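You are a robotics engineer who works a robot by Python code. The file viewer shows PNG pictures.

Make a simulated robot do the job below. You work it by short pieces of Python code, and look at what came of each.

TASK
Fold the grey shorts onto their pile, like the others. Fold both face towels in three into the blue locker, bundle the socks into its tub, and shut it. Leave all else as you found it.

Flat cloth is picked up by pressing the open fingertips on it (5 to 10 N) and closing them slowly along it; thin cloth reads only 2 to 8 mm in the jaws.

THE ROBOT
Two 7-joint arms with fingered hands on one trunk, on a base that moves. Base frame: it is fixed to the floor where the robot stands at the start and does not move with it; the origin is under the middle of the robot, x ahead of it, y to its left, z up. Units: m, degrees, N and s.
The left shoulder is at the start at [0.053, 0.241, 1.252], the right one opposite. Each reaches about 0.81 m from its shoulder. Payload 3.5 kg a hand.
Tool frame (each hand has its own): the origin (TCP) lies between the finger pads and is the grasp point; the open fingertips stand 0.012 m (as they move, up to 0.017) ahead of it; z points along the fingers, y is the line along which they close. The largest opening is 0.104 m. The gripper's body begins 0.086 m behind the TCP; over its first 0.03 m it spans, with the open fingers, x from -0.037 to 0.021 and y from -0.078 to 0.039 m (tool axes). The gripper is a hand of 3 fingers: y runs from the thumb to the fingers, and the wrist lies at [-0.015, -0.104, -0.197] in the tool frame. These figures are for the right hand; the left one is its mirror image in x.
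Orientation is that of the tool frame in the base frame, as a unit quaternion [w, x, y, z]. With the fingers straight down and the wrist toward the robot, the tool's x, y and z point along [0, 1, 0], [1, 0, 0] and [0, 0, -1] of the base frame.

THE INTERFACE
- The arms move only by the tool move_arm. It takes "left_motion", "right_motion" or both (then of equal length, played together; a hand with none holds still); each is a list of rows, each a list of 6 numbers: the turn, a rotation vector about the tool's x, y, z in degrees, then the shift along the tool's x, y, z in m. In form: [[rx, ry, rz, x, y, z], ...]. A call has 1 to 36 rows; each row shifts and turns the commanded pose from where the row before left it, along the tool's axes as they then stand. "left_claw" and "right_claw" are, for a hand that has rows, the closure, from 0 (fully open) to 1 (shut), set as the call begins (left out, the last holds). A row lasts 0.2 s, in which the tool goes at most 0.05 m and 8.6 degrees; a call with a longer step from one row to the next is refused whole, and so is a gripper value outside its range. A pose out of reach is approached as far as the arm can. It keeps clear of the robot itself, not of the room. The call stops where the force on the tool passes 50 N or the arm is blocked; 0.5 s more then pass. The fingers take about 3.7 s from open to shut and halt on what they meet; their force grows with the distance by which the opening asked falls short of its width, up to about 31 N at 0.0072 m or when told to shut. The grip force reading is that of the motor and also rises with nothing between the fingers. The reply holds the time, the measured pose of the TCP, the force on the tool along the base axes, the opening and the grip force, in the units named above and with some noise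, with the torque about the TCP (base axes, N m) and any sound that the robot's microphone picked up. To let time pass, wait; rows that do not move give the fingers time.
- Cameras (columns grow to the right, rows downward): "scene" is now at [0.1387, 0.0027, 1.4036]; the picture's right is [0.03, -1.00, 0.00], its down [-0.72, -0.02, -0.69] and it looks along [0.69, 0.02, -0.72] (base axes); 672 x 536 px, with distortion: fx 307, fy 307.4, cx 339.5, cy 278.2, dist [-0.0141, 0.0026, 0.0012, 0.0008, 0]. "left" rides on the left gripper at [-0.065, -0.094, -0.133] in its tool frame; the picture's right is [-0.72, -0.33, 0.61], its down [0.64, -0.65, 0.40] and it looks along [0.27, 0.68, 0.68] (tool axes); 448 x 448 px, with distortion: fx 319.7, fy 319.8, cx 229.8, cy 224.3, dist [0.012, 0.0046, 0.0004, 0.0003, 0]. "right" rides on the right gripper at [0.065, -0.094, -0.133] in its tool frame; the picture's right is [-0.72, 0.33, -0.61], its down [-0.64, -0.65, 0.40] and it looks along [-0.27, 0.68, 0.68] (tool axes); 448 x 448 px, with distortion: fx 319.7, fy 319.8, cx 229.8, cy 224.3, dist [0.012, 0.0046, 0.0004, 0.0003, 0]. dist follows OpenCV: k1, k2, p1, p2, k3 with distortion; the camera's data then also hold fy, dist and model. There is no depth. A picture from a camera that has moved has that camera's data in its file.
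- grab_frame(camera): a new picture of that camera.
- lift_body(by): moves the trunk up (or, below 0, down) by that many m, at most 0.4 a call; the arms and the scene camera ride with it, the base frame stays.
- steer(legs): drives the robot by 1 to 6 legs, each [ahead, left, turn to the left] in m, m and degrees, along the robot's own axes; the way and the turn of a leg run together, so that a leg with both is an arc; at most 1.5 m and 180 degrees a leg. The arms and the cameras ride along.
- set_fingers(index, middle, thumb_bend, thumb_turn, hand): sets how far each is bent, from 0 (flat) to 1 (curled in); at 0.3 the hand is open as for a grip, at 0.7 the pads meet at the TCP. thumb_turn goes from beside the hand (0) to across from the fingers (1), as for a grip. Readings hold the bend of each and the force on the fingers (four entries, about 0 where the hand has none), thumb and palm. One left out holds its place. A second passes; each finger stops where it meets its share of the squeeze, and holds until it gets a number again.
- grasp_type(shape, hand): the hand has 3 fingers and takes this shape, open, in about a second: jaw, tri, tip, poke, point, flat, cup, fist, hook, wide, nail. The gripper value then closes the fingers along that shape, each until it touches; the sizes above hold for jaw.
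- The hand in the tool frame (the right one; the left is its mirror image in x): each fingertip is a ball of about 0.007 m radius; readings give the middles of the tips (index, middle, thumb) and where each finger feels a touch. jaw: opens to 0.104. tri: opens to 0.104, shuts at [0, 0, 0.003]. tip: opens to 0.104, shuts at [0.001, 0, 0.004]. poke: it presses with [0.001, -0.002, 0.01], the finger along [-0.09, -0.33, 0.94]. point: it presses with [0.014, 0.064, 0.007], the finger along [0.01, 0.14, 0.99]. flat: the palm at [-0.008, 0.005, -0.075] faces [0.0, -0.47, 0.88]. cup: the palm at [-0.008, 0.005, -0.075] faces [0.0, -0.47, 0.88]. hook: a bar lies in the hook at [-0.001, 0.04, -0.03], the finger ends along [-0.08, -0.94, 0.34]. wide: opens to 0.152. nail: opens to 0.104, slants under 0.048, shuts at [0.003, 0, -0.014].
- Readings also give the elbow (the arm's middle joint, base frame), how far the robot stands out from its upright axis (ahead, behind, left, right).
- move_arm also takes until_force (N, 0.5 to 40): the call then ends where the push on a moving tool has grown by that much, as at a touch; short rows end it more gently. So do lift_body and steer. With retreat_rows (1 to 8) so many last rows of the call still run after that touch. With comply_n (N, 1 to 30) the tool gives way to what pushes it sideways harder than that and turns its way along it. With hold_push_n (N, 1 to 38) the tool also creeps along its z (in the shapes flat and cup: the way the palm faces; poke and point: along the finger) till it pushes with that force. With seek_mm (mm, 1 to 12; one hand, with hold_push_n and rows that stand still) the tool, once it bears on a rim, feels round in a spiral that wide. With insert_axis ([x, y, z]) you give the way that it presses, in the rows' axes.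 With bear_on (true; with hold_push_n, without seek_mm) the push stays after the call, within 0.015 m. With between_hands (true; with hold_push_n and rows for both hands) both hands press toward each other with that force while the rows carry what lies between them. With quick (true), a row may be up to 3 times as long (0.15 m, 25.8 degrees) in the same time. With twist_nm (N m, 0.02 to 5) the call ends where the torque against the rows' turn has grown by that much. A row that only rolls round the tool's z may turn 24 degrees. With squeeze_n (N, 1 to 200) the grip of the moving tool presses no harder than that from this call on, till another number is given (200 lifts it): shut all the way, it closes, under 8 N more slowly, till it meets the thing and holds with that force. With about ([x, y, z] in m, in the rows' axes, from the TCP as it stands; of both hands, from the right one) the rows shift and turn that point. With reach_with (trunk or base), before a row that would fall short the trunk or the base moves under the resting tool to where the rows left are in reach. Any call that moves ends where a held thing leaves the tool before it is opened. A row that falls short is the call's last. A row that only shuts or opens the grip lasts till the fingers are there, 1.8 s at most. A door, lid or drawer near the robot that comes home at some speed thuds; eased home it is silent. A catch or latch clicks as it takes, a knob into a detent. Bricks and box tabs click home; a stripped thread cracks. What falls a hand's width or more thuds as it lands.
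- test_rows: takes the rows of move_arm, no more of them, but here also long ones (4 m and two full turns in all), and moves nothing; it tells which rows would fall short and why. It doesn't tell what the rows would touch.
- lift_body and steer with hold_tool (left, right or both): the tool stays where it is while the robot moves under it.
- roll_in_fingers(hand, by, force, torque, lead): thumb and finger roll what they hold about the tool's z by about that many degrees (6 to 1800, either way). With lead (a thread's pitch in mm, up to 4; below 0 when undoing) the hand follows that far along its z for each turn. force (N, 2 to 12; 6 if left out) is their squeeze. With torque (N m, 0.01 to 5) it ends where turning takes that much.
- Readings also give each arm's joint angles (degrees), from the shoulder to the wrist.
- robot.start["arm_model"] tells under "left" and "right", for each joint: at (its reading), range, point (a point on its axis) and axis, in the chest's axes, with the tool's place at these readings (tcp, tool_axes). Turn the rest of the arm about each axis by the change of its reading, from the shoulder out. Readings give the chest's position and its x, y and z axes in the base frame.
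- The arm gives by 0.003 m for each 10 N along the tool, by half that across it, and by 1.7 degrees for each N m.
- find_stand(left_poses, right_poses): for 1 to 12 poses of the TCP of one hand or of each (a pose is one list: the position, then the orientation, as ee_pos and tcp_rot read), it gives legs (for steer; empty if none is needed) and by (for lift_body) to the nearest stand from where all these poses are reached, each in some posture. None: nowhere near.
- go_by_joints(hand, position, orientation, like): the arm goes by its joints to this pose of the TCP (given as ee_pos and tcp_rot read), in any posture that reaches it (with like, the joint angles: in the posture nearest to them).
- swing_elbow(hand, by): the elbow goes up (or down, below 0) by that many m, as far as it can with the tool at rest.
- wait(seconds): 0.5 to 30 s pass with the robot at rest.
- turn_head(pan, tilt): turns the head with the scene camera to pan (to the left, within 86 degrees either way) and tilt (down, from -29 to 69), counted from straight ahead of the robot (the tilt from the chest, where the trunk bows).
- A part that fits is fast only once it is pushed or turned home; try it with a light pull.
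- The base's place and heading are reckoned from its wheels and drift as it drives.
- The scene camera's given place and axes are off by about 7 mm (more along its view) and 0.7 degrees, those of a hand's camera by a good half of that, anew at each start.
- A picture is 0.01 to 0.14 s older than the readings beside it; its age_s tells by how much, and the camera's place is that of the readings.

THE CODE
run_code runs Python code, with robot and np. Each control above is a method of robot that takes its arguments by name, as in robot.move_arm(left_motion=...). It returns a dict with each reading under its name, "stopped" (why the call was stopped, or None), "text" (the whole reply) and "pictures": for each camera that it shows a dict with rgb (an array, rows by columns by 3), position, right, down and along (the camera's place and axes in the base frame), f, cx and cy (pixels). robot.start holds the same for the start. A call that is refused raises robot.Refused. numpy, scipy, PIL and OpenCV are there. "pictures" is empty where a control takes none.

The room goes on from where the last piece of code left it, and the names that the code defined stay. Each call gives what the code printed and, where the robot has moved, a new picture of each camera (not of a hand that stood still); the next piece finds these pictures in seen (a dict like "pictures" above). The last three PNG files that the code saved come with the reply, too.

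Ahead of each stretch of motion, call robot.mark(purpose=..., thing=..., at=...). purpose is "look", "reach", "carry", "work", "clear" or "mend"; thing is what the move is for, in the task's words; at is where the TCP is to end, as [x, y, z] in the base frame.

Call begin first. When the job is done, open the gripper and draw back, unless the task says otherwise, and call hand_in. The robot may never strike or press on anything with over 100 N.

Request:
begin()

```text
The code runs in /workdir/runs/start0.
time: 0.0
left_ee_pos: [0.4977, 0.2725, 1.1999]
left_tcp_rot: [0.001, 0.707, 0.707, 0.0]
left_force: [0.0, 0.0, 0.0]
left_torque: [0.0, 0.0, 0.0]
left_finger_gap: 0.1036
left_grip_force: 0.0
left_shape: jaw
left_bend: [0.3, 0.3, 0.3, 0.97]
left_finger forces: [0.1, 0.0, 0.0, 0.0, 0.1, 0.0]
left_fingertips: [[-0.0056, 0.0575, 0.0031], [0.0104, 0.0588, 0.0041], [-0.0007, -0.0594, 0.0021]]
left_joint angles: [91.3, 55.8, -55.6, 112.0, 69.4, -96.8, 48.2]
left_elbow: [0.243, 0.477, 1.255]
right_ee_pos: [0.5343, -0.1903, 1.152]
right_tcp_rot: [0.0, 0.707, 0.707, 0.0]
right_force: [0.0, 0.0, 0.0]
right_torque: [0.0, 0.0, 0.0]
right_finger_gap: 0.1036
right_grip_force: 0.1
right_shape: jaw
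right_bend: [0.3, 0.3, 0.3, 0.97]
right_finger forces: [0.0, 0.0, 0.0, 0.1, 0.0, 0.0]
right_fingertips: [[0.0065, 0.0579, 0.0033], [-0.0104, 0.0593, 0.0034], [0.0002, -0.0594, 0.0028]]
right_joint angles: [80.6, 37.9, -51.2, 107.2, 53.2, -101.3, 51.7]
right_elbow: [0.301, -0.408, 1.205]
trunk travel left (down, up): [-0.348, 0.406]
robot x, y, heading: [0.0015, 0.0005, 0.2]
stands out: [0.61, 0.24, 0.55, 0.48]
chest position: [0.0332, -0.0, 1.2537]
chest axes: [[0.9957, 0.0, -0.0923], [0.0, 1.0, 0.0], [0.0923, 0.0, 0.9957]]
head pan, tilt: [1.8, 46.3]
at 0 s; pictures: scene, right, left
```

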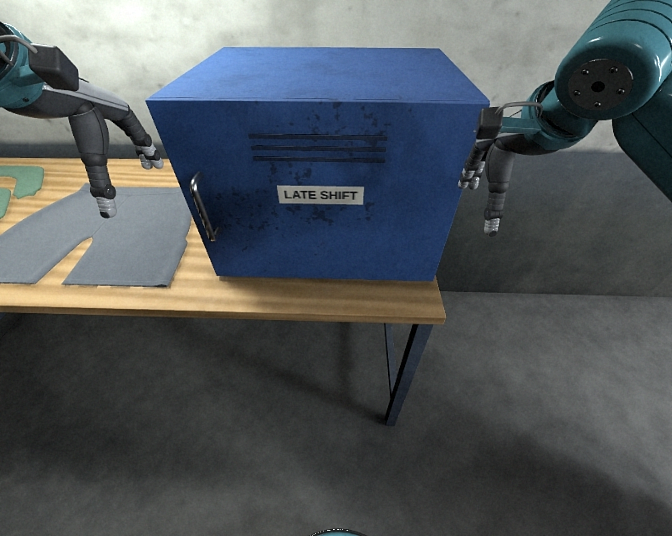

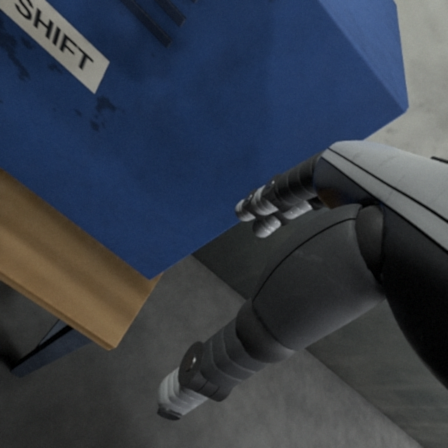

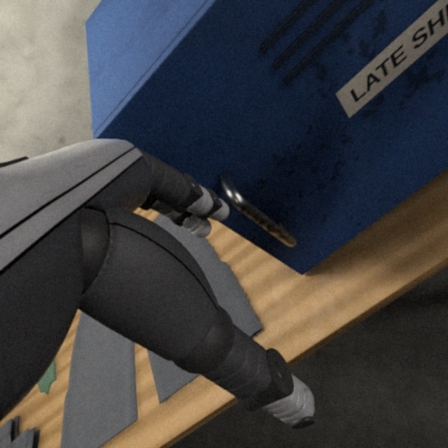

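```python
import json, os
print(robot.start.keys())
for k,v in robot.start.items():
    if k not in ('pictures','text'): print(k, v)
for k,v in robot.start['pictures'].items():
    print(k, {a:b for a,b in v.items() if a!='rgb'})
print([m for m in dir(robot) if not m.startswith('_')])
S0=robot.start['pictures']
robot.mark(purpose='look', thing='table with the shorts, towels and socks', at=list(robot.start['left_ee_pos']))
r=robot.turn_head(pan=50, tilt=35)
print(r['text'])
print(os.listdir('.'))
```

```text
dict_keys(['stopped', 'text', 'time', 'left_ee_pos', 'left_tcp_rot', 'left_force', 'left_torque', 'left_finger_gap', 'left_grip_force', 'left_shape', 'left_bend', 'left_finger forces', 'left_fingertips', 'left_joint angles', 'left_elbow', 'right_ee_pos', 'right_tcp_rot', 'right_force', 'right_torque', 'right_finger_gap', 'right_grip_force', 'right_shape', 'right_bend', 'right_finger forces', 'right_fingertips', 'right_joint angles', 'right_elbow', 'trunk travel left (down, up)', 'robot x, y, heading', 'stands out', 'chest position', 'chest axes', 'head pan, tilt', 'pictures', 'arm_model'])
stopped None
time 0.0
left_ee_pos [0.4977, 0.2725, 1.1999]
left_tcp_rot [0.001, 0.707, 0.707, 0.0]
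left_force [0.0, 0.0, 0.0]
left_torque [0.0, 0.0, 0.0]
left_finger_gap 0.1036
left_grip_force 0.0
left_shape jaw
left_bend [0.3, 0.3, 0.3, 0.97]
left_finger forces [0.1, 0.0, 0.0, 0.0, 0.1, 0.0]
left_fingertips [[-0.0056, 0.0575, 0.0031], [0.0104, 0.0588, 0.0041], [-0.0007, -0.0594, 0.0021]]
left_joint angles [91.3, 55.8, -55.6, 112.0, 69.4, -96.8, 48.2]
left_elbow [0.243, 0.477, 1.255]
right_ee_pos [0.5343, -0.1903, 1.152]
right_tcp_rot [0.0, 0.707, 0.707, 0.0]
right_force [0.0, 0.0, 0.0]
right_torque [0.0, 0.0, 0.0]
right_finger_gap 0.1036
right_grip_force 0.1
right_shape jaw
right_bend [0.3, 0.3, 0.3, 0.97]
right_finger forces [0.0, 0.0, 0.0, 0.1, 0.0, 0.0]
right_fingertips [[0.0065, 0.0579, 0.0033], [-0.0104, 0.0593, 0.0034], [0.0002, -0.0594, 0.0028]]
right_joint angles [80.6, 37.9, -51.2, 107.2, 53.2, -101.3, 51.7]
right_elbow [0.301, -0.408, 1.205]
trunk travel left (down, up) [-0.348, 0.406]
robot x, y, heading [0.0015, 0.0005, 0.2]
stands out [0.61, 0.24, 0.55, 0.48]
chest position [0.0332, -0.0, 1.2537]
chest axes [[0.9957, 0.0, -0.0923], [0.0, 1.0, 0.0], [0.0923, 0.0, 0.9957]]
head pan, tilt [1.8, 46.3]
arm_model {'left': {'at': [91.31, 55.8, -55.55, 111.99, 69.37, -96.75, 48.15], 'range': [[-66.0, 170.0], [-23.0, 147.0], [-147.0, 147.0], [2.0, 144.0], [-164.0, 164.0], [-115.0, 115.0], [-172.0, 172.0]], 'point': [[0.02, 0.1735, 0.0], [0.02, 0.2405, 0.0], [0.0708, 0.3154, 0.0012], [0.2087, 0.4766, 0.0206], [0.2674, 0.4278, 0.0747], [0.345, 0.2878, 0.1758], [0.382, 0.2878, 0.1352]], 'axis': [[0.0, -1.0, 0.0], [-0.0228, 0.0, 0.9997], [-0.5619, -0.8271, -0.0128], [0.4866, -0.318, -0.8137], [-0.4098, 0.7395, -0.534], [-0.5506, -0.6673, -0.5015], [-0.674, 0.001, 0.7387]], 'slides': [False, False, False, False, False, False, False], 'tcp': [0.4674, 0.2725, -0.0108],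 'tool_axes': [[0.0005, 1.0, -0.0008], [0.9956, -0.0004, 0.0937], [0.0937, -0.0009, -0.9956]]}, 'right': {'at': [80.56, 37.88, -51.19, 107.24, 53.19, -101.28, 51.71], 'range': [[-66.0, 170.0], [-23.0, 147.0], [-147.0, 147.0], [2.0, 144.0], [-164.0, 164.0], [-115.0, 115.0], [-172.0, 172.0]], 'point': [[0.02, -0.1735, 0.0], [0.02, -0.2405, 0.0], [0.0904, -0.2961, -0.0117], [0.2713, -0.4081, -0.0235], [0.3259, -0.3511, 0.0269], [0.3862, -0.2055, 0.1318], [0.4232, -0.2055, 0.0911]], 'axis': [[0.0, -1.0, 0.0], [-0.1639, 0.0, -0.9865], [0.7786, -0.6141, -0.1294], [-0.2519, -0.4947, 0.8317], [0.3181, 0.7694, 0.554], [0.5808, -0.62, 0.5275], [0.6726, 0.0004, -0.74]], 'slides': [False, False, False, False, False, False, False], 'tcp': [0.5083, -0.1903, -0.0551], 'tool_axes': [[0.0, 1.0, 0.0006], [0.9958, 0.0, 0.0918], [0.0918, 0.0006, -0.9958]]}}
scene {'position': array([0.1387, 0.0027, 1.4036]), 'right': array([ 0.0307, -0.9995,  0.    ]), 'down': array([-0.7226, -0.0222, -0.6909]), 'along': array([ 0.6906,  0.0212, -0.723 ]), 'f': 307.0, 'cx': 339.5, 'cy': 278.2, 'fy': 307.4, 'dist': array([-0.0141,  0.0026,  0.0012,  0.0008,  0.    ]), 'model': 'radial', 'age_s': 0.054}
right {'position': array([ 0.4406, -0.1254,  1.2848]), 'right': array([ 0.3268, -0.7199,  0.6123]), 'down': array([-0.6525, -0.6406, -0.4049]), 'along': array([ 0.6837, -0.2672, -0.6791]), 'f': 319.7, 'cx': 229.8, 'cy': 224.3, 'fy': 319.8, 'dist': array([0.012 , 0.0046, 0.0004, 0.0003, 0.    ]), 'model': 'radial', 'age_s': 0.039}
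left {'position': array([0.4032, 0.2071, 1.3326]), 'right': array([-0.325 , -0.7191, -0.6141]), 'down': array([-0.6521,  0.6408, -0.4053]), 'along': array([ 0.6849,  0.2688, -0.6772]), 'f': 319.7, 'cx': 229.8, 'cy': 224.3, 'fy': 319.8, 'dist': array([0.012 , 0.0046, 0.0004, 0.0003, 0.    ]), 'model': 'radial', 'age_s': 0.054}
['Refused', 'start']
time: 1.6
left_ee_pos: [0.4977, 0.2725, 1.1999]
left_tcp_rot: [0.001, 0.707, 0.707, 0.0]
left_force: [-0.1, 0.3, 0.1]
left_torque: [-0.04, 0.0, -0.01]
left_finger_gap: 0.1036
left_grip_force: 0.1
left_shape: jaw
left_bend: [0.3, 0.3, 0.3, 0.97]
left_finger forces: [0.0, 0.1, 0.0, 0.1, 0.0, 0.0]
left_fingertips: [[-0.0056, 0.0575, 0.0031], [0.0104, 0.0588, 0.0041], [-0.0007, -0.0594, 0.0021]]
left_joint angles: [91.3, 55.8, -55.5, 112.0, 69.4, -96.8, 48.2]
left_elbow: [0.243, 0.477, 1.255]
right_ee_pos: [0.5343, -0.1903, 1.152]
right_tcp_rot: [0.0, 0.707, 0.707, 0.0]
right_force: [0.0, -0.1, 0.0]
right_torque: [0.02, -0.01, 0.01]
right_finger_gap: 0.1036
right_grip_force: 0.1
right_shape: jaw
right_bend: [0.3, 0.3, 0.3, 0.97]
right_finger forces: [0.1, 0.0, 0.0, 0.0, 0.0, 0.0]
right_fingertips: [[0.0065, 0.0579, 0.0033], [-0.0104, 0.0593, 0.0034], [0.0002, -0.0594, 0.0028]]
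right_joint angles: [80.6, 37.9, -51.2, 107.2, 53.2, -101.3, 51.7]
right_elbow: [0.301, -0.408, 1.205]
trunk travel left (down, up): [-0.348, 0.406]
robot x, y, heading: [0.0015, 0.0005, 0.2]
stands out: [0.61, 0.24, 0.55, 0.48]
chest position: [0.0332, -0.0, 1.2537]
chest axes: [[0.9957, 0.0, -0.0923], [0.0, 1.0, 0.0], [0.0923, 0.0, 0.9957]]
head pan, tilt: [50.1, 35.0]
['now.json', '.link', '.new', '.mark', '.shown', 'printed.txt', 'pics']
at 2 s; pictures: scene
```

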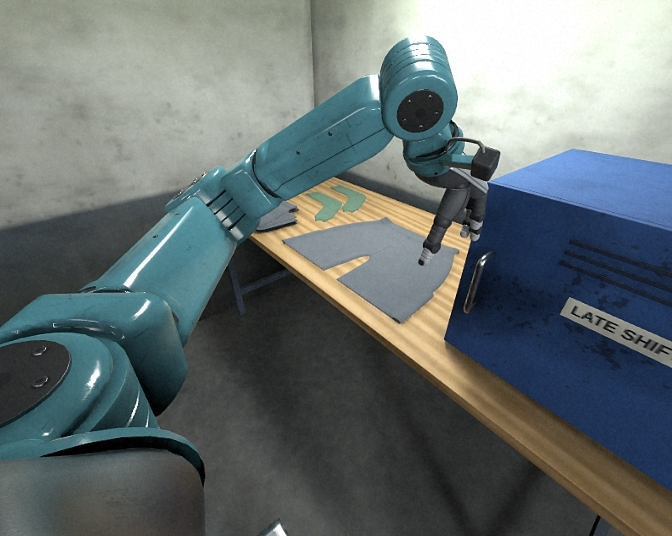

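```python
import cv2
from PIL import Image
from scipy.spatial.transform import Rotation as Rot
np.set_printoptions(precision=4, suppress=True, linewidth=160)
def Kd(c):
    return np.array([[c['f'],0,c['cx']],[0,c.get('fy',c['f']),c['cy']],[0,0,1.]]), np.array(c['dist'],float)
def Rc(c):
    R=np.array([c['right'],c['down'],c['along']]).T
    u,s,vt=np.linalg.svd(R); return u@vt
def ray(c,uv):
    K,d=Kd(c)
    p=cv2.undistortPoints(np.array(uv,float).reshape(-1,1,2),K,d).reshape(-1,2)
    v=np.c_[p,np.ones(len(p))]@Rc(c).T
    v/=np.linalg.norm(v,axis=1)[:,None]
    return v if np.ndim(uv)>1 else v[0]
def onz(c,uv,z):
    v=ray(c,uv); o=np.array(c['position'])
    if v.ndim==1: return o+v*(z-o[2])/v[2]
    return o+v*((z-o[2])/v[:,2])[:,None]
def onplane(c,uv,p0,n):
    v=ray(c,uv); o=np.array(c['position']); n=np.array(n,float)
    t=((np.array(p0)-o)@n)/(v@n)
    return o+v*(t[...,None] if v.ndim>1 else t)
def proj(c,P):
    K,d=Kd(c); P=np.array(P,float)
    Q=(P.reshape(-1,3)-np.array(c['position']))@Rc(c)
    uv,_=cv2.projectPoints(Q,np.zeros(3),np.zeros(3),K,d)
    uv=uv.reshape(-1,2)
    return uv if P.ndim>1 else uv[0]
def tri(*obs):
    A=np.zeros((3,3));b=np.zeros(3)
    for c,uv in obs:
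        v=ray(c,uv);M=np.eye(3)-np.outer(v,v);A+=M;b+=M@np.array(c['position'])
    P=np.linalg.solve(A,b)
    return P,[np.round(proj(c,P)-np.array(uv),1).tolist() for c,uv in obs]
def zoom(c,box,name,s=4,grid=20,gamma=1.0,pts=None):
    im=c['rgb'] if isinstance(c,dict) else c
    x0,y0,x1,y1=box
    a=np.array(im)[y0:y1,x0:x1].astype(np.float32)/255
    a=(np.clip(a,0,1)**gamma*255).astype(np.uint8)
    a=cv2.resize(a,None,fx=s,fy=s,interpolation=cv2.INTER_CUBIC)
    if grid:
        for x in range((x0//grid+1)*grid,x1,grid):
            X=int((x-x0+0.5)*s); cv2.line(a,(X,0),(X,8),(255,255,0),1); cv2.putText(a,str(x),(X-12,20),0,0.38,(255,255,0),1)
            for y in range((y0//grid+1)*grid,y1,grid):
                cv2.circle(a,(X,int((y-y0+0.5)*s)),1,(255,0,0),-1)
        for y in range((y0//grid+1)*grid,y1,grid):
            Y=int((y-y0+0.5)*s); cv2.line(a,(0,Y),(8,Y),(255,255,0),1); cv2.putText(a,str(y),(10,Y+4),0,0.38,(255,255,0),1)
    if pts is not None:
        for p in pts:
            cv2.drawMarker(a,(int((p[0]-x0+0.5)*s),int((p[1]-y0+0.5)*s)),(255,0,255),0,10,1)
    Image.fromarray(a).save(name)
S1=seen['scene']
zoom(S0['scene'],(0,130,260,330),'a.png',4,gamma=0.8)
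zoom(S0['left'],(150,120,448,448),'b.png',3,gamma=0.7)
zoom(S1,(220,150,520,370),'c.png',4,gamma=0.9)
```

```text
at 2 s; pictures: a.png, b.png, c.png
```

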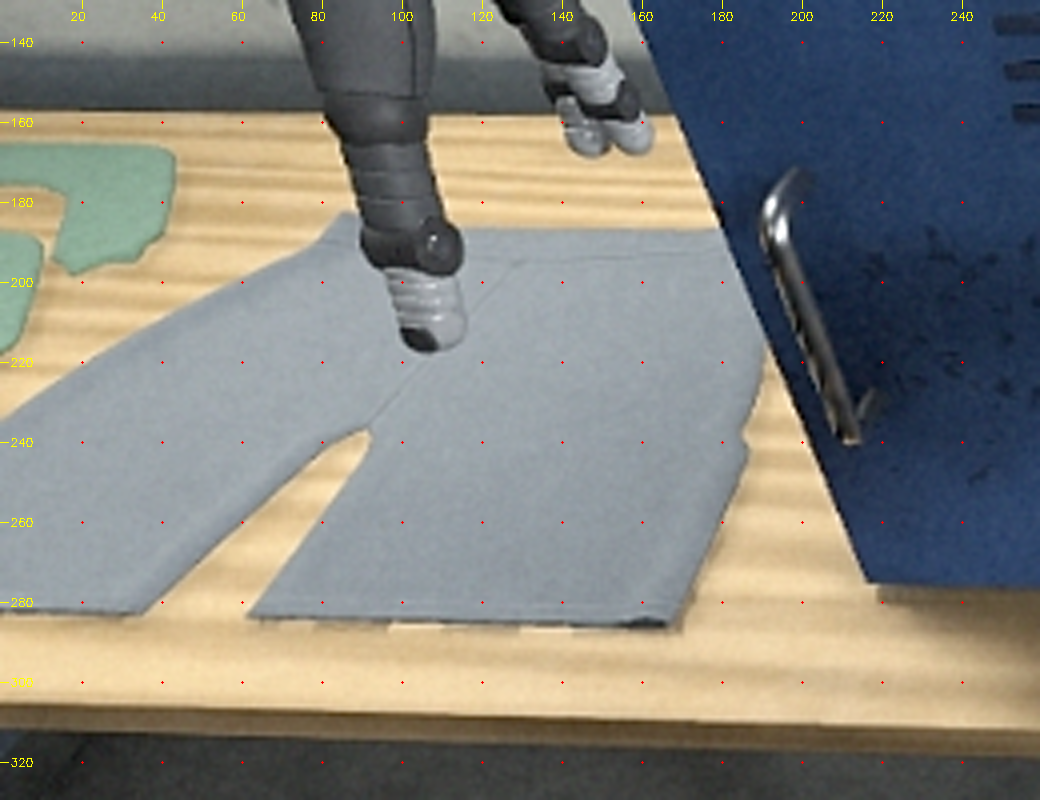

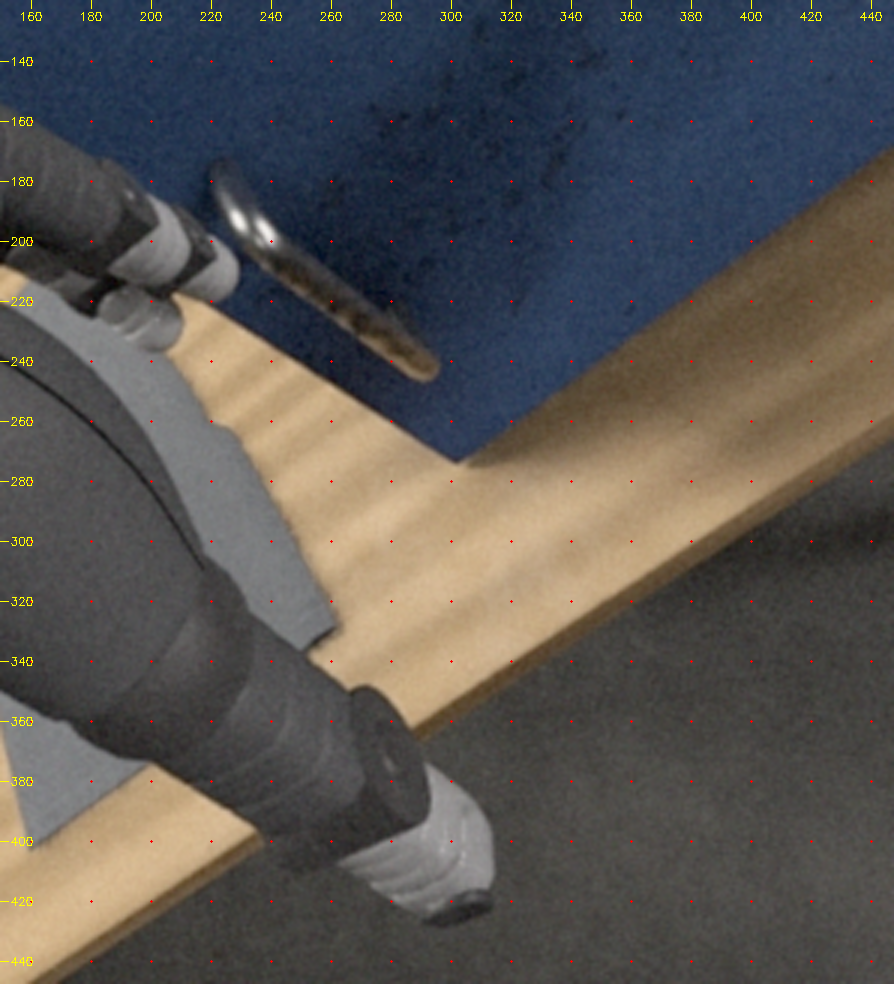

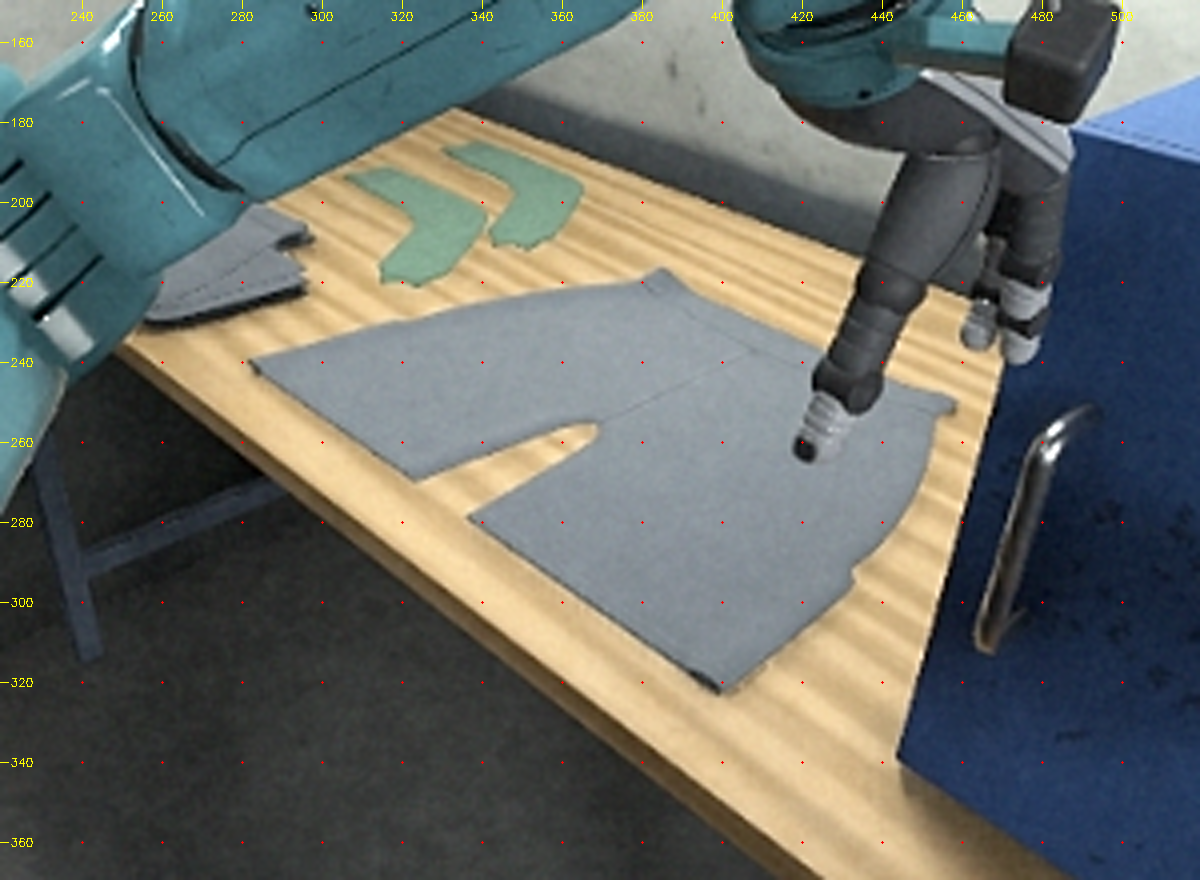

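```python
sc,L,R=S0['scene'],S0['left'],S0['right']
print('door bl',tri((sc,(216.5,275)),(L,(302,274))))
print('shorts hem R outer',tri((sc,(167,286)),(L,(263,329))))
print('shorts hem R inner',tri((sc,(61.5,283)),(L,(161,403))))
print('door tl',tri((sc,(146,100)),(L,(93,137))))
print('door br',tri((sc,(434,280)),(R,(149,279))))
print('door tr',tri((sc,(490,105)),(R,(408,107))))
print('table corner',tri((sc,(446,317)),(R,(112,346))))
print('handle bot',tri((sc,(212.5,238)),(L,(291,242))))
print('handle top',tri((sc,(193,183)),(L,(233,196))))
print('label tl',tri((sc,(277,186)),(L,(337,94))))
print('label tr',tri((sc,(364,187)),(R,(109,60))))
print('top back left',tri((sc,(223,47)),(L,(86,21))))
print('leg foot', onz(sc,(390,425),0))
print(S1['position'])
```

```text
door bl (array([0.6775, 0.3259, 0.849 ]), [[2.7, -2.0], [-0.6, 4.8]])
shorts hem R outer (array([0.6458, 0.4433, 0.8372]), [[3.8, -1.7], [-1.7, 5.3]])
shorts hem R inner (array([0.665 , 0.7447, 0.8126]), [[5.1, -0.1], [-3.6, 4.2]])
door tl (array([0.6035, 0.2876, 1.2703]), [[-0.2, -1.0], [1.6, 1.5]])
door br (array([ 0.6868, -0.2233,  0.831 ]), [[0.0, 0.0], [-0.0, -0.0]])
door tr (array([ 0.6835, -0.2211,  1.2425]), [[-0.3, 0.0], [0.4, 0.4]])
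table corner (array([ 0.5803, -0.2345,  0.8174]), [[-0.2, -0.1], [0.2, 0.3]])
handle bot (array([0.6339, 0.2778, 1.0038]), [[2.2, -1.9], [-0.3, 4.8]])
handle top (array([0.6232, 0.2716, 1.1349]), [[1.6, -2.1], [0.6, 4.9]])
label tl (array([0.6634, 0.1362, 1.107 ]), [[0.6, -1.5], [0.8, 3.1]])
label tr (array([ 0.6983, -0.0298,  1.0836]), [[0.2, 0.5], [0.2, -1.1]])
top back left (array([0.9921, 0.2955, 1.2648]), [[0.4, 1.2], [-1.5, -1.0]])
leg foot [ 0.6052 -0.2024  0.    ]
[0.1137 0.0727 1.4215]
at 2 s; pictures: none, as the robot has not moved
```

```python
ZT=0.82
def topview(c,xr,yr,z,name=None,res=0.001,gamma=1.0,grid=0.05,pts=None):
    xs=np.arange(xr[1],xr[0],-res); ys=np.arange(yr[1],yr[0],-res)
    X,Y=np.meshgrid(xs,ys,indexing='ij')
    P=np.c_[X.ravel(),Y.ravel(),np.full(X.size,z)]
    Q=(P-np.array(c['position']))@Rc(c)
    K,d=Kd(c); x=Q[:,0]/Q[:,2]; y=Q[:,1]/Q[:,2]; r2=x*x+y*y
    rad=1+d[0]*r2+d[1]*r2*r2
    xd=x*rad+2*d[2]*x*y+d[3]*(r2+2*x*x); yd=y*rad+d[2]*(r2+2*y*y)+2*d[3]*x*y
    u=(K[0,0]*xd+K[0,2]); v=(K[1,1]*yd+K[1,2]); u[Q[:,2]<0.01]=-10
    a=cv2.remap(np.array(c['rgb']),u.reshape(X.shape).astype(np.float32),v.reshape(X.shape).astype(np.float32),cv2.INTER_CUBIC)
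    a=((a/255.)**gamma*255).astype(np.uint8)
    raw=a.copy()
    if grid:
        for gx in np.arange(np.ceil(xr[0]/grid)*grid,xr[1],grid):
            i=int(round((xr[1]-gx)/res)); cv2.putText(a,'%.2f'%gx,(2,i+4),0,0.4,(255,255,0),1)
            for gy in np.arange(np.ceil(yr[0]/grid)*grid,yr[1],grid):
                j=int(round((yr[1]-gy)/res)); cv2.circle(a,(j,i),1,(255,0,0),-1)
        for gy in np.arange(np.ceil(yr[0]/grid)*grid,yr[1],grid):
            j=int(round((yr[1]-gy)/res)); cv2.putText(a,'%.2f'%gy,(j-14,12),0,0.4,(255,255,0),1)
    if pts is not None:
        for p in pts: cv2.drawMarker(a,(int(round((yr[1]-p[1])/res)),int(round((xr[1]-p[0])/res))),(255,0,255),0,10,1)
    if name: Image.fromarray(a).save(name)
    return raw
topview(S1,(0.45,1.4),(0.1,2.4),ZT,'a.png',res=0.002,grid=0.1);
topview(sc,(0.45,1.4),(-0.4,1.4),ZT,'b.png',res=0.002,grid=0.1);
print(onz(S1,(244,313),0))
```

```text
[0.6365 1.7346 0.    ]
at 2 s; pictures: a.png, b.png
```

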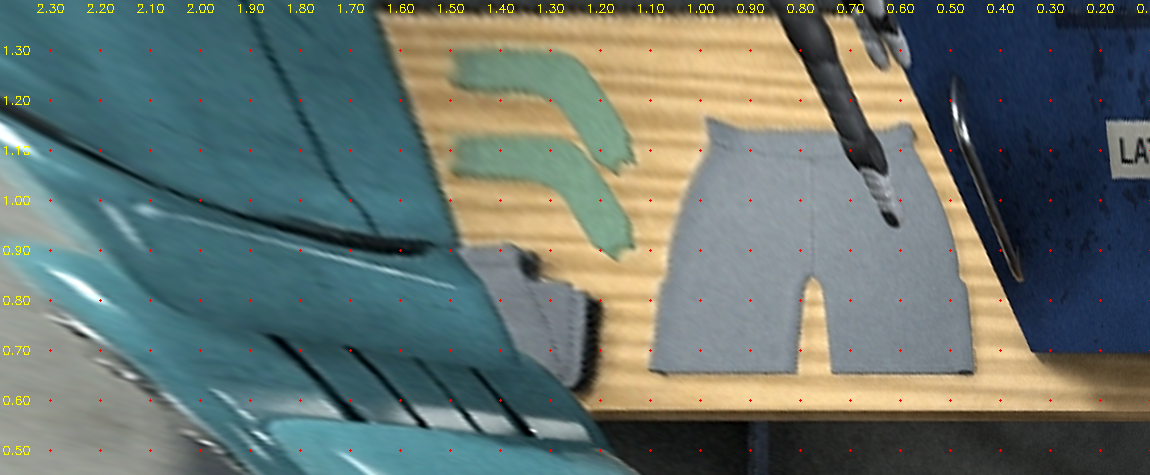

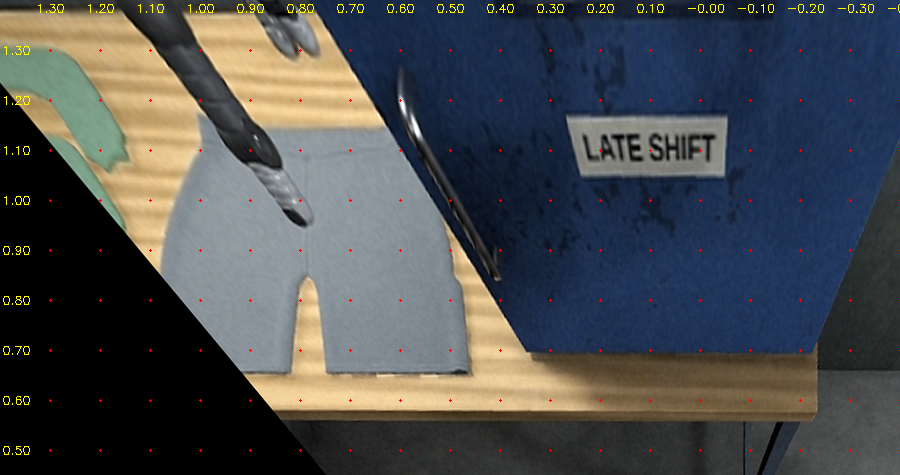

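```python
qd=[0,0.7071,0.7071,0]
def Q(R): 
    q=Rot.from_matrix(R).as_quat(); return [float(q[3]),float(q[0]),float(q[1]),float(q[2])]
def M(q): return Rot.from_quat([q[1],q[2],q[3],q[0]]).as_matrix()
RD=np.array([[0,1,0],[1,0,0],[0,0,-1.]]).T
def ori(yaw=0,pitch=0,roll=0):
    # yaw about base z; pitch>0: fingers lean ahead (away from the wrist side); roll about tool y
    return Rot.from_euler('z',yaw,degrees=True).as_matrix()@Rot.from_euler('y',-pitch,degrees=True).as_matrix()@Rot.from_euler('x',roll,degrees=True).as_matrix()@RD
for x in (0.7,0.9,1.1,1.25):
    for pitch in (0,20):
        r=robot.find_stand(right_poses=[[x,-0.2,0.82]+Q(ori(0,pitch))])
        print(x,pitch,{k:v for k,v in r.items() if k not in('pictures',)})
```

```text
0.7 0 {'stopped': None, 'text': 'legs: [[0.075, 0.0, 0.0]]\nby: -0.1', 'legs': [[0.075, 0.0, 0.0]], 'by': -0.1}
0.7 20 {'stopped': None, 'text': 'legs: []\nby: -0.2', 'legs': [], 'by': -0.2}
0.9 0 {'stopped': None, 'text': 'legs: [[0.225, 0.0, 0.0]]\nby: -0.2', 'legs': [[0.225, 0.0, 0.0]], 'by': -0.2}
0.9 20 {'stopped': None, 'text': 'legs: [[0.225, 0.0, 0.0]]\nby: -0.1', 'legs': [[0.225, 0.0, 0.0]], 'by': -0.1}
1.1 0 {'stopped': None, 'text': 'legs: [[0.45, 0.075, 0.0], [0.0, 0.0, 15.0]]\nby: -0.1', 'legs': [[0.45, 0.075, 0.0], [0.0, 0.0, 15.0]], 'by': -0.1}
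1.1 20 {'stopped': None, 'text': 'legs: [[0.3, 0.0, 0.0], [0.0, 0.0, 15.0]]\nby: -0.2', 'legs': [[0.3, 0.0, 0.0], [0.0, 0.0, 15.0]], 'by': -0.2}
1.25 0 {'stopped': None, 'text': 'legs: [[0.75, -0.525, 0.0], [0.0, 0.0, 30.0]]\nby: -0.3', 'legs': [[0.75, -0.525, 0.0], [0.0, 0.0, 30.0]], 'by': -0.3}
1.25 20 {'stopped': None, 'text': 'legs: [[0.45, 0.075, 0.0], [0.0, 0.0, 30.0]]\nby: -0.1', 'legs': [[0.45, 0.075, 0.0], [0.0, 0.0, 30.0]], 'by': -0.1}
at 2 s; pictures: scene
```

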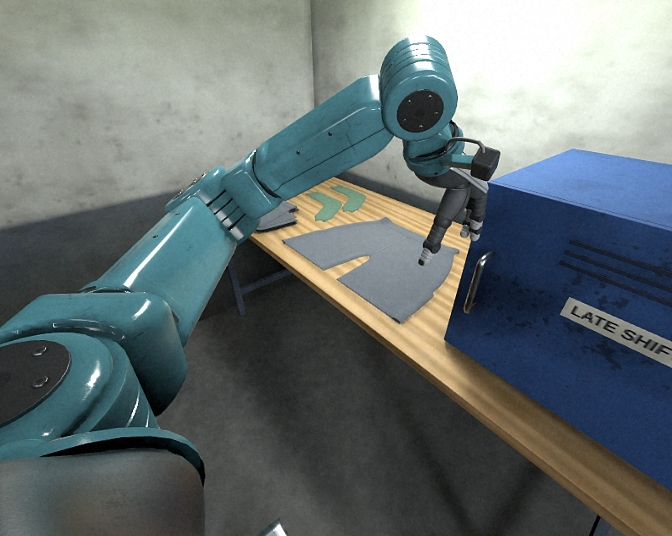

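```python
from scipy.spatial.transform import Slerp
from scipy.interpolate import PchipInterpolator, CubicSpline
from scipy.optimize import least_squares
ST=dict(robot.start); LOG=[]
def upd(r):
    global ST
    for k,v in r.items():
        if k not in ('pictures',): ST[k]=v
    LOG.append({k:v for k,v in r.items() if k not in('pictures','text')})
    return r
def pose(h): return np.array(ST[h+'_ee_pos']), M(ST[h+'_tcp_rot'])
def show(r=None,hands=('left','right')):
    s=ST
    print('t',s['time'],'stopped:',s['stopped'],'| base',s['robot x, y, heading'],'chest',s['chest position'],'bow %.1f'%np.degrees(np.arcsin(s['chest axes'][2][0])) if False else '')
    for h in hands:
        print(' ',h,s[h+'_ee_pos'],s[h+'_tcp_rot'],'F',s[h+'_force'],'gap',s[h+'_finger_gap'],'grip',s[h+'_grip_force'],'ff',s[h+'_finger forces'],'q',s[h+'_joint angles'],'elb',s[h+'_elbow'])
    if r is not None:
        known=set(robot.start.keys())
        ex={k:v for k,v in r.items() if k not in known}
        if ex: print('  extra',ex)
def rows_from(poses,p0,R0):
    rows=[];p,R=p0,R0
    for pn,Rn in poses:
        rows.append(np.r_[Rot.from_matrix(R.T@Rn).as_rotvec(degrees=True),R.T@(pn-p)].round(5).tolist()); p,R=pn,Rn
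    return rows
def curve(h,wps,start=None,smooth=True):
    # dense curve through waypoints [(p,R or None)]; returns function of u in 0..1 (u = index fraction) 
    p0,R0=pose(h) if start is None else start
    P=[p0];Rs=[R0]
    for w in wps:
        P.append(np.array(w[0],float)); Rs.append(Rs[-1] if w[1] is None else w[1])
    return np.array(P),Rs
def plan(left=None,right=None,v=0.04,w=7.5,n=None,smooth=True,ease=True,starts={}):
    hs={h:curve(h,x,starts.get(h)) for h,x in (('left',left),('right',right)) if x is not None}
    m=len(next(iter(hs.values()))[0]); assert all(len(c[0])==m for c in hs.values())
    seg=np.zeros(m-1)
    for P,Rs in hs.values():
        for i in range(m-1):
            seg[i]=max(seg[i],np.linalg.norm(P[i+1]-P[i])/v,np.degrees(Rot.from_matrix(Rs[i].T@Rs[i+1]).magnitude())/w,1e-3)
    T=np.r_[0,np.cumsum(seg)]; tt=np.linspace(0,T[-1],600); D={}
    ds=np.zeros(599)
    for h,(P,Rs) in hs.items():
        f=PchipInterpolator(T,P) if smooth and m>2 else (lambda t,P=P:np.array([np.interp(t,T,P[:,k]) for k in range(3)]).T)
        sl=Slerp(T,Rot.from_matrix(np.array(Rs))); D[h]=(f,sl)
        pp=f(tt); rr=sl(np.clip(tt,0,T[-1]))
        ds=np.maximum(ds,np.maximum(np.linalg.norm(np.diff(pp,axis=0),axis=1)/v,np.degrees((rr[:-1].inv()*rr[1:]).magnitude())/w))
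    S=np.r_[0,np.cumsum(ds+1e-9)]
    N=n or int(np.ceil(S[-1]+(1 if ease else 0)))
    N=max(N,1)
    wts=np.ones(N)
    if ease and N>=3: wts[0]=0.5;wts[-1]=0.5
    u=np.cumsum(wts)/wts.sum()*S[-1]
    t=np.clip(np.interp(u,S,tt),0,T[-1])
    out={}
    for h,(f,sl) in D.items():
        ps=list(zip(f(t),sl(t).as_matrix())); out[h]=(rows_from(ps,hs[h][0][0],hs[h][1][0]),ps)
    return out
def test(pl):
    n=len(next(iter(pl.values()))[0])
    kw={h+'_motion':x[0][:36] for h,x in pl.items()}
    r=robot.test_rows(**kw); print(n,'rows:',r['text']); return r
def run(pl,lc=None,rc=None,quiet=False,pad=0,**kw):
    n=len(next(iter(pl.values()))[0])+pad; r=None
    k=int(np.ceil(n/36)); b=np.linspace(0,n,k+1).round().astype(int)
    for i in range(k):
        a={h+'_motion':(x[0]+[[0]*6]*pad)[b[i]:b[i+1]] for h,x in pl.items()}
        if i==0:
            if lc is not None: a['left_claw']=lc
            if rc is not None: a['right_claw']=rc
        r=upd(robot.move_arm(**a,**kw))
        if r['stopped']: break
    if not quiet: show(r,hands=tuple(pl.keys()))
    return r
AM=robot.start['arm_model']
def fk(h,q):
    m=AM[h]; R=np.eye(3); t=np.zeros(3); pts=[]
    for i in range(7):
        a=np.array(m['axis'][i]);a/=np.linalg.norm(a);p=np.array(m['point'][i])
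        pts.append(R@p+t)
        Ri=Rot.from_rotvec(a*np.radians(q[i]-m['at'][i])).as_matrix()
        t=t+R@(p-Ri@p); R=R@Ri
    return R@np.array(m['tcp'])+t, R@np.array(m['tool_axes']).T, np.array(pts)
def chest(): return np.array(ST['chest position']), np.array(ST['chest axes']).T
cp,cR=chest()
for h in('left','right'):
    p,Rr,pts=fk(h,ST[h+'_joint angles']); print(cp+cR@p, cR@Rr, cp+cR@pts[3])
def ik(h,p,R,ch=None,q0=None,tries=1,margin=3):
    cp,cR=ch if ch is not None else chest()
    pl=cR.T@(np.array(p)-cp); Rl=cR.T@R
    rg=np.array(AM[h]['range']); q0=np.array(ST[h+'_joint angles'] if q0 is None else q0,float)
    best=None
    for k in range(tries):
        qs=np.clip(q0 if k==0 else np.random.uniform(rg[:,0],rg[:,1]),rg[:,0]+margin+.1,rg[:,1]-margin-.1)
        def f(q):
            a,b,_=fk(h,q); return np.r_[(a-pl)*1000,Rot.from_matrix(b.T@Rl).as_rotvec()*200,(q-qs)*0.003]
        s=least_squares(f,qs,bounds=(rg[:,0]+margin,rg[:,1]-margin),max_nfev=60)
        e=np.linalg.norm(s.fun[:6])
        if best is None or e<best[0]: best=(e,s.x)
        if e<1: break
    return best[0],best[1],(cp+(cR@fk(h,best[1])[2].T).T)
pl=plan(left=[([0.44,0.30,1.0],ori(-20,10))],right=[([0.44,-0.30,1.0],ori(20,10))])
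test(pl);
```

```text
[0.4973 0.2725 1.1993] [[-0.0002  1.     -0.0004]
 [ 1.      0.0002 -0.0006]
 [-0.0005 -0.0004 -1.    ]] [0.2429 0.4766 1.2549]
[ 0.5343 -0.1906  1.1521] [[ 0.0009  1.     -0.0006]
 [ 1.     -0.0008  0.0002]
 [ 0.0002 -0.0006 -1.    ]] [ 0.3011 -0.4082  1.2054]
7 rows: every row is in reach
left fingertips at the last pose, as now bent (base frame): [[0.492, 0.275, 1.007], [0.499, 0.29, 1.006], [0.386, 0.32, 0.988]]
right fingertips at the last pose, as now bent (base frame): [[0.492, -0.274, 1.007], [0.499, -0.29, 1.006], [0.386, -0.319, 0.988]]
at 2 s; pictures: scene
```

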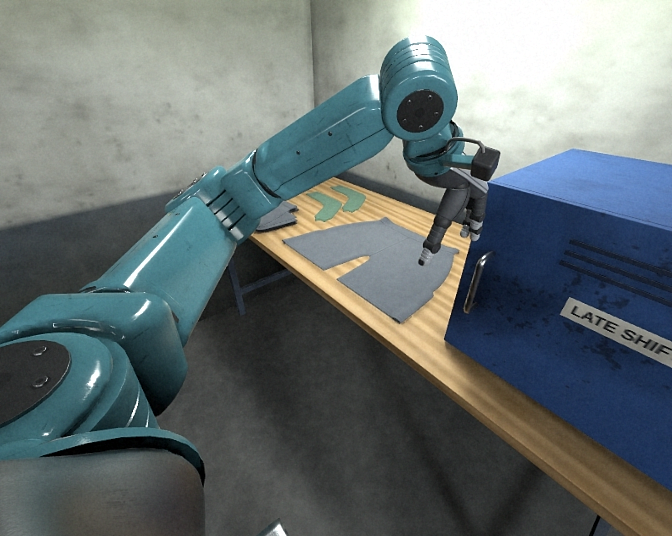

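```python
robot.mark(purpose='reach', thing='grey shorts', at=[0.44,0.30,1.0])
r=run(pl)
print(r['text'])
```

```text
t 3.4 stopped: None | base [0.0015, 0.0005, 0.2] chest [0.0334, 0.0001, 1.2537] 
  left [0.4394, 0.3005, 0.9998] [0.07, 0.817, 0.57, 0.05] F [-0.1, 0.2, 0.1] gap 0.1036 grip 0.0 ff [0.0, 0.0, 0.1, 0.1, 0.1, 0.0] q [53.8, 84.1, -63.2, 129.7, 49.0, -41.2, 40.3] elb [0.104, 0.538, 1.224]
  right [0.4394, -0.3003, 0.9999] [0.052, 0.572, 0.816, 0.07] F [0.1, 0.0, 0.5] gap 0.1036 grip 0.1 ff [0.1, 0.0, 0.0, 0.0, 0.0, 0.1] q [38.3, 82.8, -46.8, 130.0, 49.0, -43.0, 38.7] elb [0.101, -0.537, 1.214]
  extra {"left joints allow a turn about the tool's z of": [210.0, -120.0], "right joints allow a turn about the tool's z of": [120.0, -210.0]}
time: 3.4
left_ee_pos: [0.4394, 0.3005, 0.9998]
left_tcp_rot: [0.07, 0.817, 0.57, 0.05]
left_force: [-0.1, 0.2, 0.1]
left_torque: [0.0, -0.01, -0.02]
left_finger_gap: 0.1036
left_grip_force: 0.0
left_shape: jaw
left_bend: [0.3, 0.3, 0.3, 0.97]
left_finger forces: [0.0, 0.0, 0.1, 0.1, 0.1, 0.0]
left_fingertips: [[-0.0056, 0.0575, 0.0031], [0.0104, 0.0588, 0.0041], [-0.0007, -0.0594, 0.0021]]
left_joint angles: [53.8, 84.1, -63.2, 129.7, 49.0, -41.2, 40.3]
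left_elbow: [0.104, 0.538, 1.224]
right_ee_pos: [0.4394, -0.3003, 0.9999]
right_tcp_rot: [0.052, 0.572, 0.816, 0.07]
right_force: [0.1, 0.0, 0.5]
right_torque: [-0.01, 0.05, -0.01]
right_finger_gap: 0.1036
right_grip_force: 0.1
right_shape: jaw
right_bend: [0.3, 0.3, 0.3, 0.97]
right_finger forces: [0.1, 0.0, 0.0, 0.0, 0.0, 0.1]
right_fingertips: [[0.0065, 0.0579, 0.0033], [-0.0104, 0.0593, 0.0034], [0.0002, -0.0594, 0.0028]]
right_joint angles: [38.3, 82.8, -46.8, 130.0, 49.0, -43.0, 38.7]
right_elbow: [0.101, -0.537, 1.214]
left joints allow a turn about the tool's z of: [210.0, -120.0]
right joints allow a turn about the tool's z of: [120.0, -210.0]
trunk travel left (down, up): [-0.348, 0.406]
robot x, y, heading: [0.0015, 0.0005, 0.2]
stands out: [0.51, 0.24, 0.6, 0.61]
chest position: [0.0334, 0.0001, 1.2537]
chest axes: [[0.9957, 0.0, -0.0924], [0.0, 1.0, 0.0], [0.0924, 0.0, 0.9957]]
head pan, tilt: [50.1, 35.0]
at 3 s; pictures: scene, right, left
```

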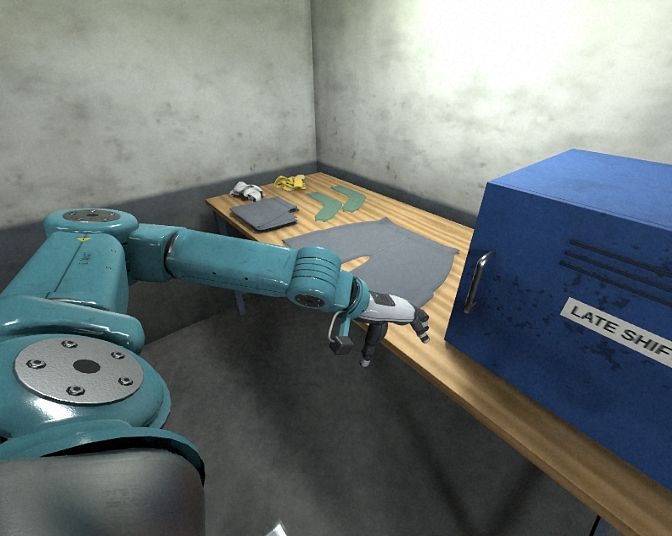

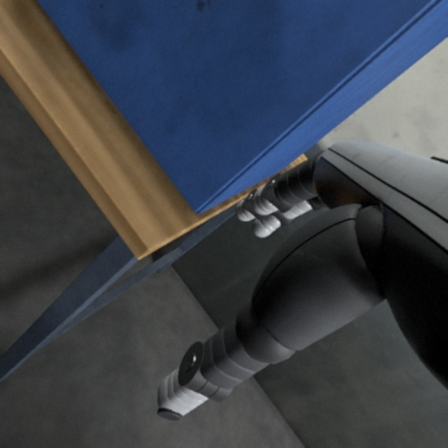

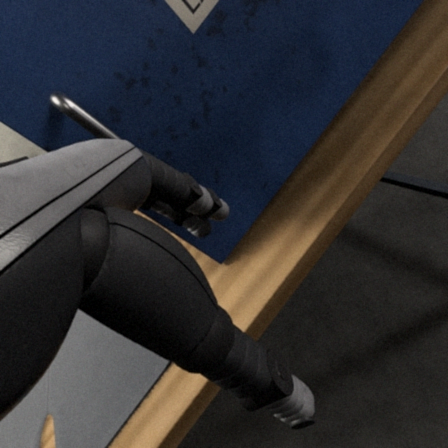

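```python
S2={k:seen[k] for k in seen}
zoom(S2['scene'],(195,155,385,255),'a.png',6)
topview(S2['scene'],(0.45,1.5),(0.3,2.3),ZT,'b.png',res=0.002,grid=0.1);
L2,R2=S2['left'],S2['right']
print('door bl',tri((L2,(223,264)),(L,(302,274)),(sc,(216.5,275)),(S1,(444,339))))
print('door br',tri((R2,(197,213)),(R,(149,279)),(sc,(434,280))))
print('table corner',tri((R2,(141,253)),(sc,(446,317)),(R,(112,346))))
print('handle top',tri((sc,(193,183)),(L,(233,196)),(L2,(57,100)),(S1,(480,261))))
```

```text
door bl (array([0.679 , 0.3261, 0.8425]), [[-3.8, 1.0], [0.7, 5.3], [3.5, -0.6], [1.0, -0.3]])
door br (array([ 0.6907, -0.2257,  0.8271]), [[-1.7, -0.5], [1.3, -0.3], [0.4, -0.0]])
table corner (array([ 0.582 , -0.2359,  0.8094]), [[3.5, -1.1], [-0.7, 1.4], [-0.3, 0.6]])
handle top (array([0.6407, 0.2796, 1.1178]), [[3.9, 1.6], [-0.7, 7.4], [-5.2, -0.3], [2.6, -1.7]])
at 3 s; pictures: a.png, b.png
```

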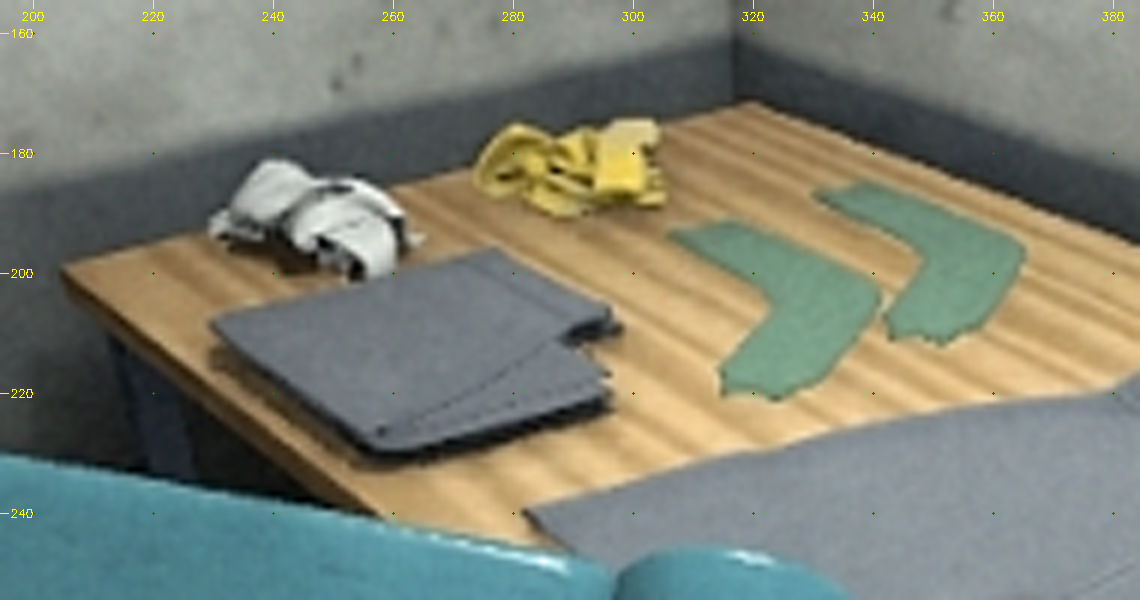

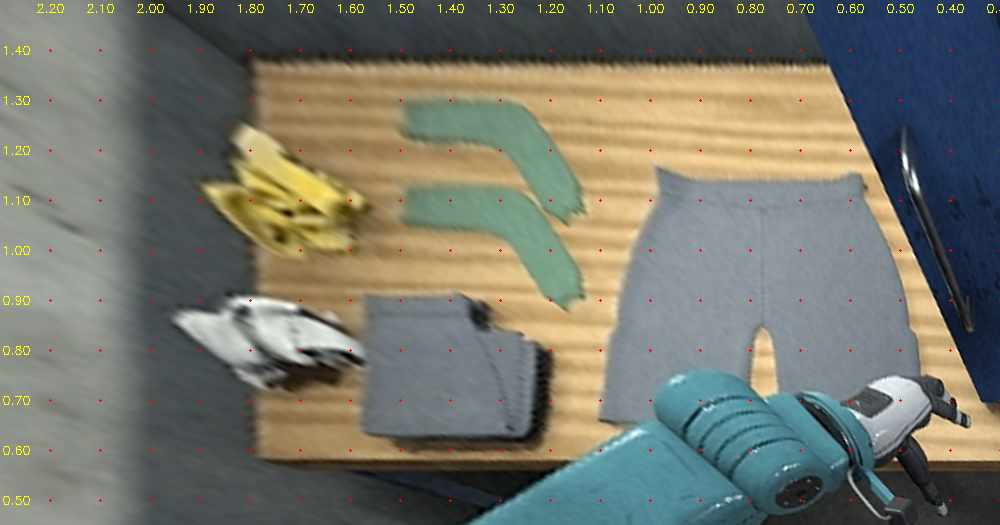

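```python
robot.mark(purpose='reach', thing='grey shorts', at=[0.64,1.10,1.0])
r=upd(robot.steer(legs=[[0.03,0.70,0],[0.17,0.10,0]])); show(r)
r=upd(robot.turn_head(pan=15,tilt=52)); print(r['stands out'])
```

```text
t 8.7 stopped: None | base [0.1994, 0.7877, -0.6] chest [0.2366, 0.7905, 1.2537] 
  left [0.6445, 1.088, 0.9993] [0.07, 0.819, 0.568, 0.049] F [0.1, 0.1, 0.1] gap 0.1036 grip 0.0 ff [0.0, 0.0, 0.0, 0.0, 0.1, 0.1] q [53.9, 84.0, -63.2, 129.7, 49.0, -41.3, 40.3] elb [0.311, 1.327, 1.2239]
  right [0.6408, 0.4879, 0.9999] [0.051, 0.574, 0.814, 0.07] F [0.4, 0.1, 0.4] gap 0.1036 grip 0.0 ff [0.0, 0.0, 0.0, 0.0, 0.0, 0.1] q [38.5, 82.7, -46.8, 129.9, 49.2, -43.3, 38.7] elb [0.301, 0.253, 1.213]
[0.51, 0.24, 0.6, 0.61]
at 10 s; pictures: scene, right, left
```

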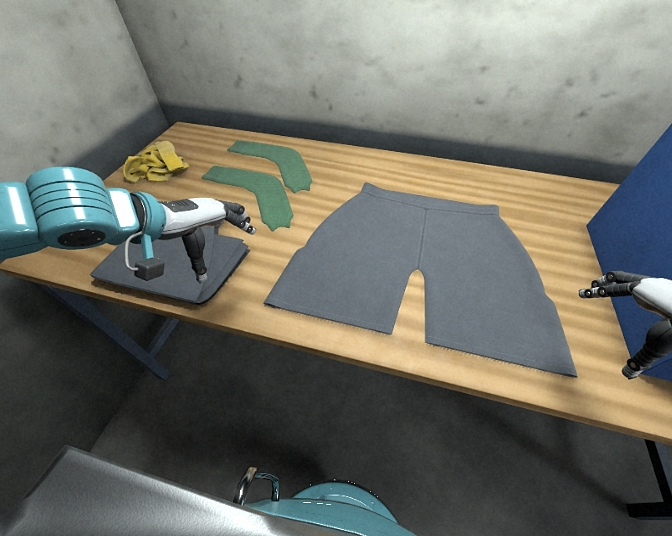

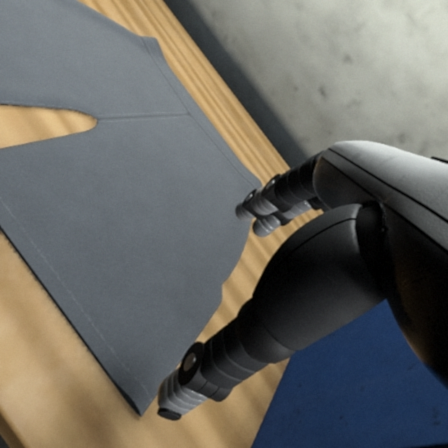

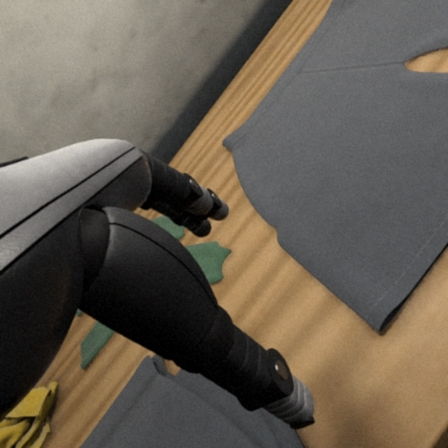

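```python
S3={k:seen[k] for k in seen}
s3=S3['scene']
def tips(h,st=None):
    st=st or ST
    return np.array(st[h+'_ee_pos'])+np.array(st[h+'_fingertips'])@M(st[h+'_tcp_rot']).T
ST3=dict(ST)
tp=np.r_[proj(s3,tips('left')),proj(s3,tips('right'))]; print(tp)
zoom(s3,(170,170,430,350),'a.png',5,pts=tp,gamma=0.8)
zoom(s3,(400,180,672,400),'b.png',5,pts=tp,gamma=0.8)
topview(s3,(0.45,1.45),(0.2,1.9),ZT,'c.png',res=0.0013,grid=0.1,gamma=0.8);
print(s3['position'], onz(s3,(335,482),0.3), onz(s3,(335,482),0.0),onz(s3,(335,482),0.8))
```

```text
[[256.5503 231.2174]
 [251.0047 227.6499]
 [208.5832 276.8144]
 [583.2321 295.0124]
 [593.0115 293.454 ]
 [626.5727 371.7799]]
[0.3337 0.8104 1.3955] [0.413  0.8454 0.3   ] [0.4347 0.855  0.    ] [0.3768 0.8294 0.8   ]
at 10 s; pictures: a.png, b.png, c.png
```

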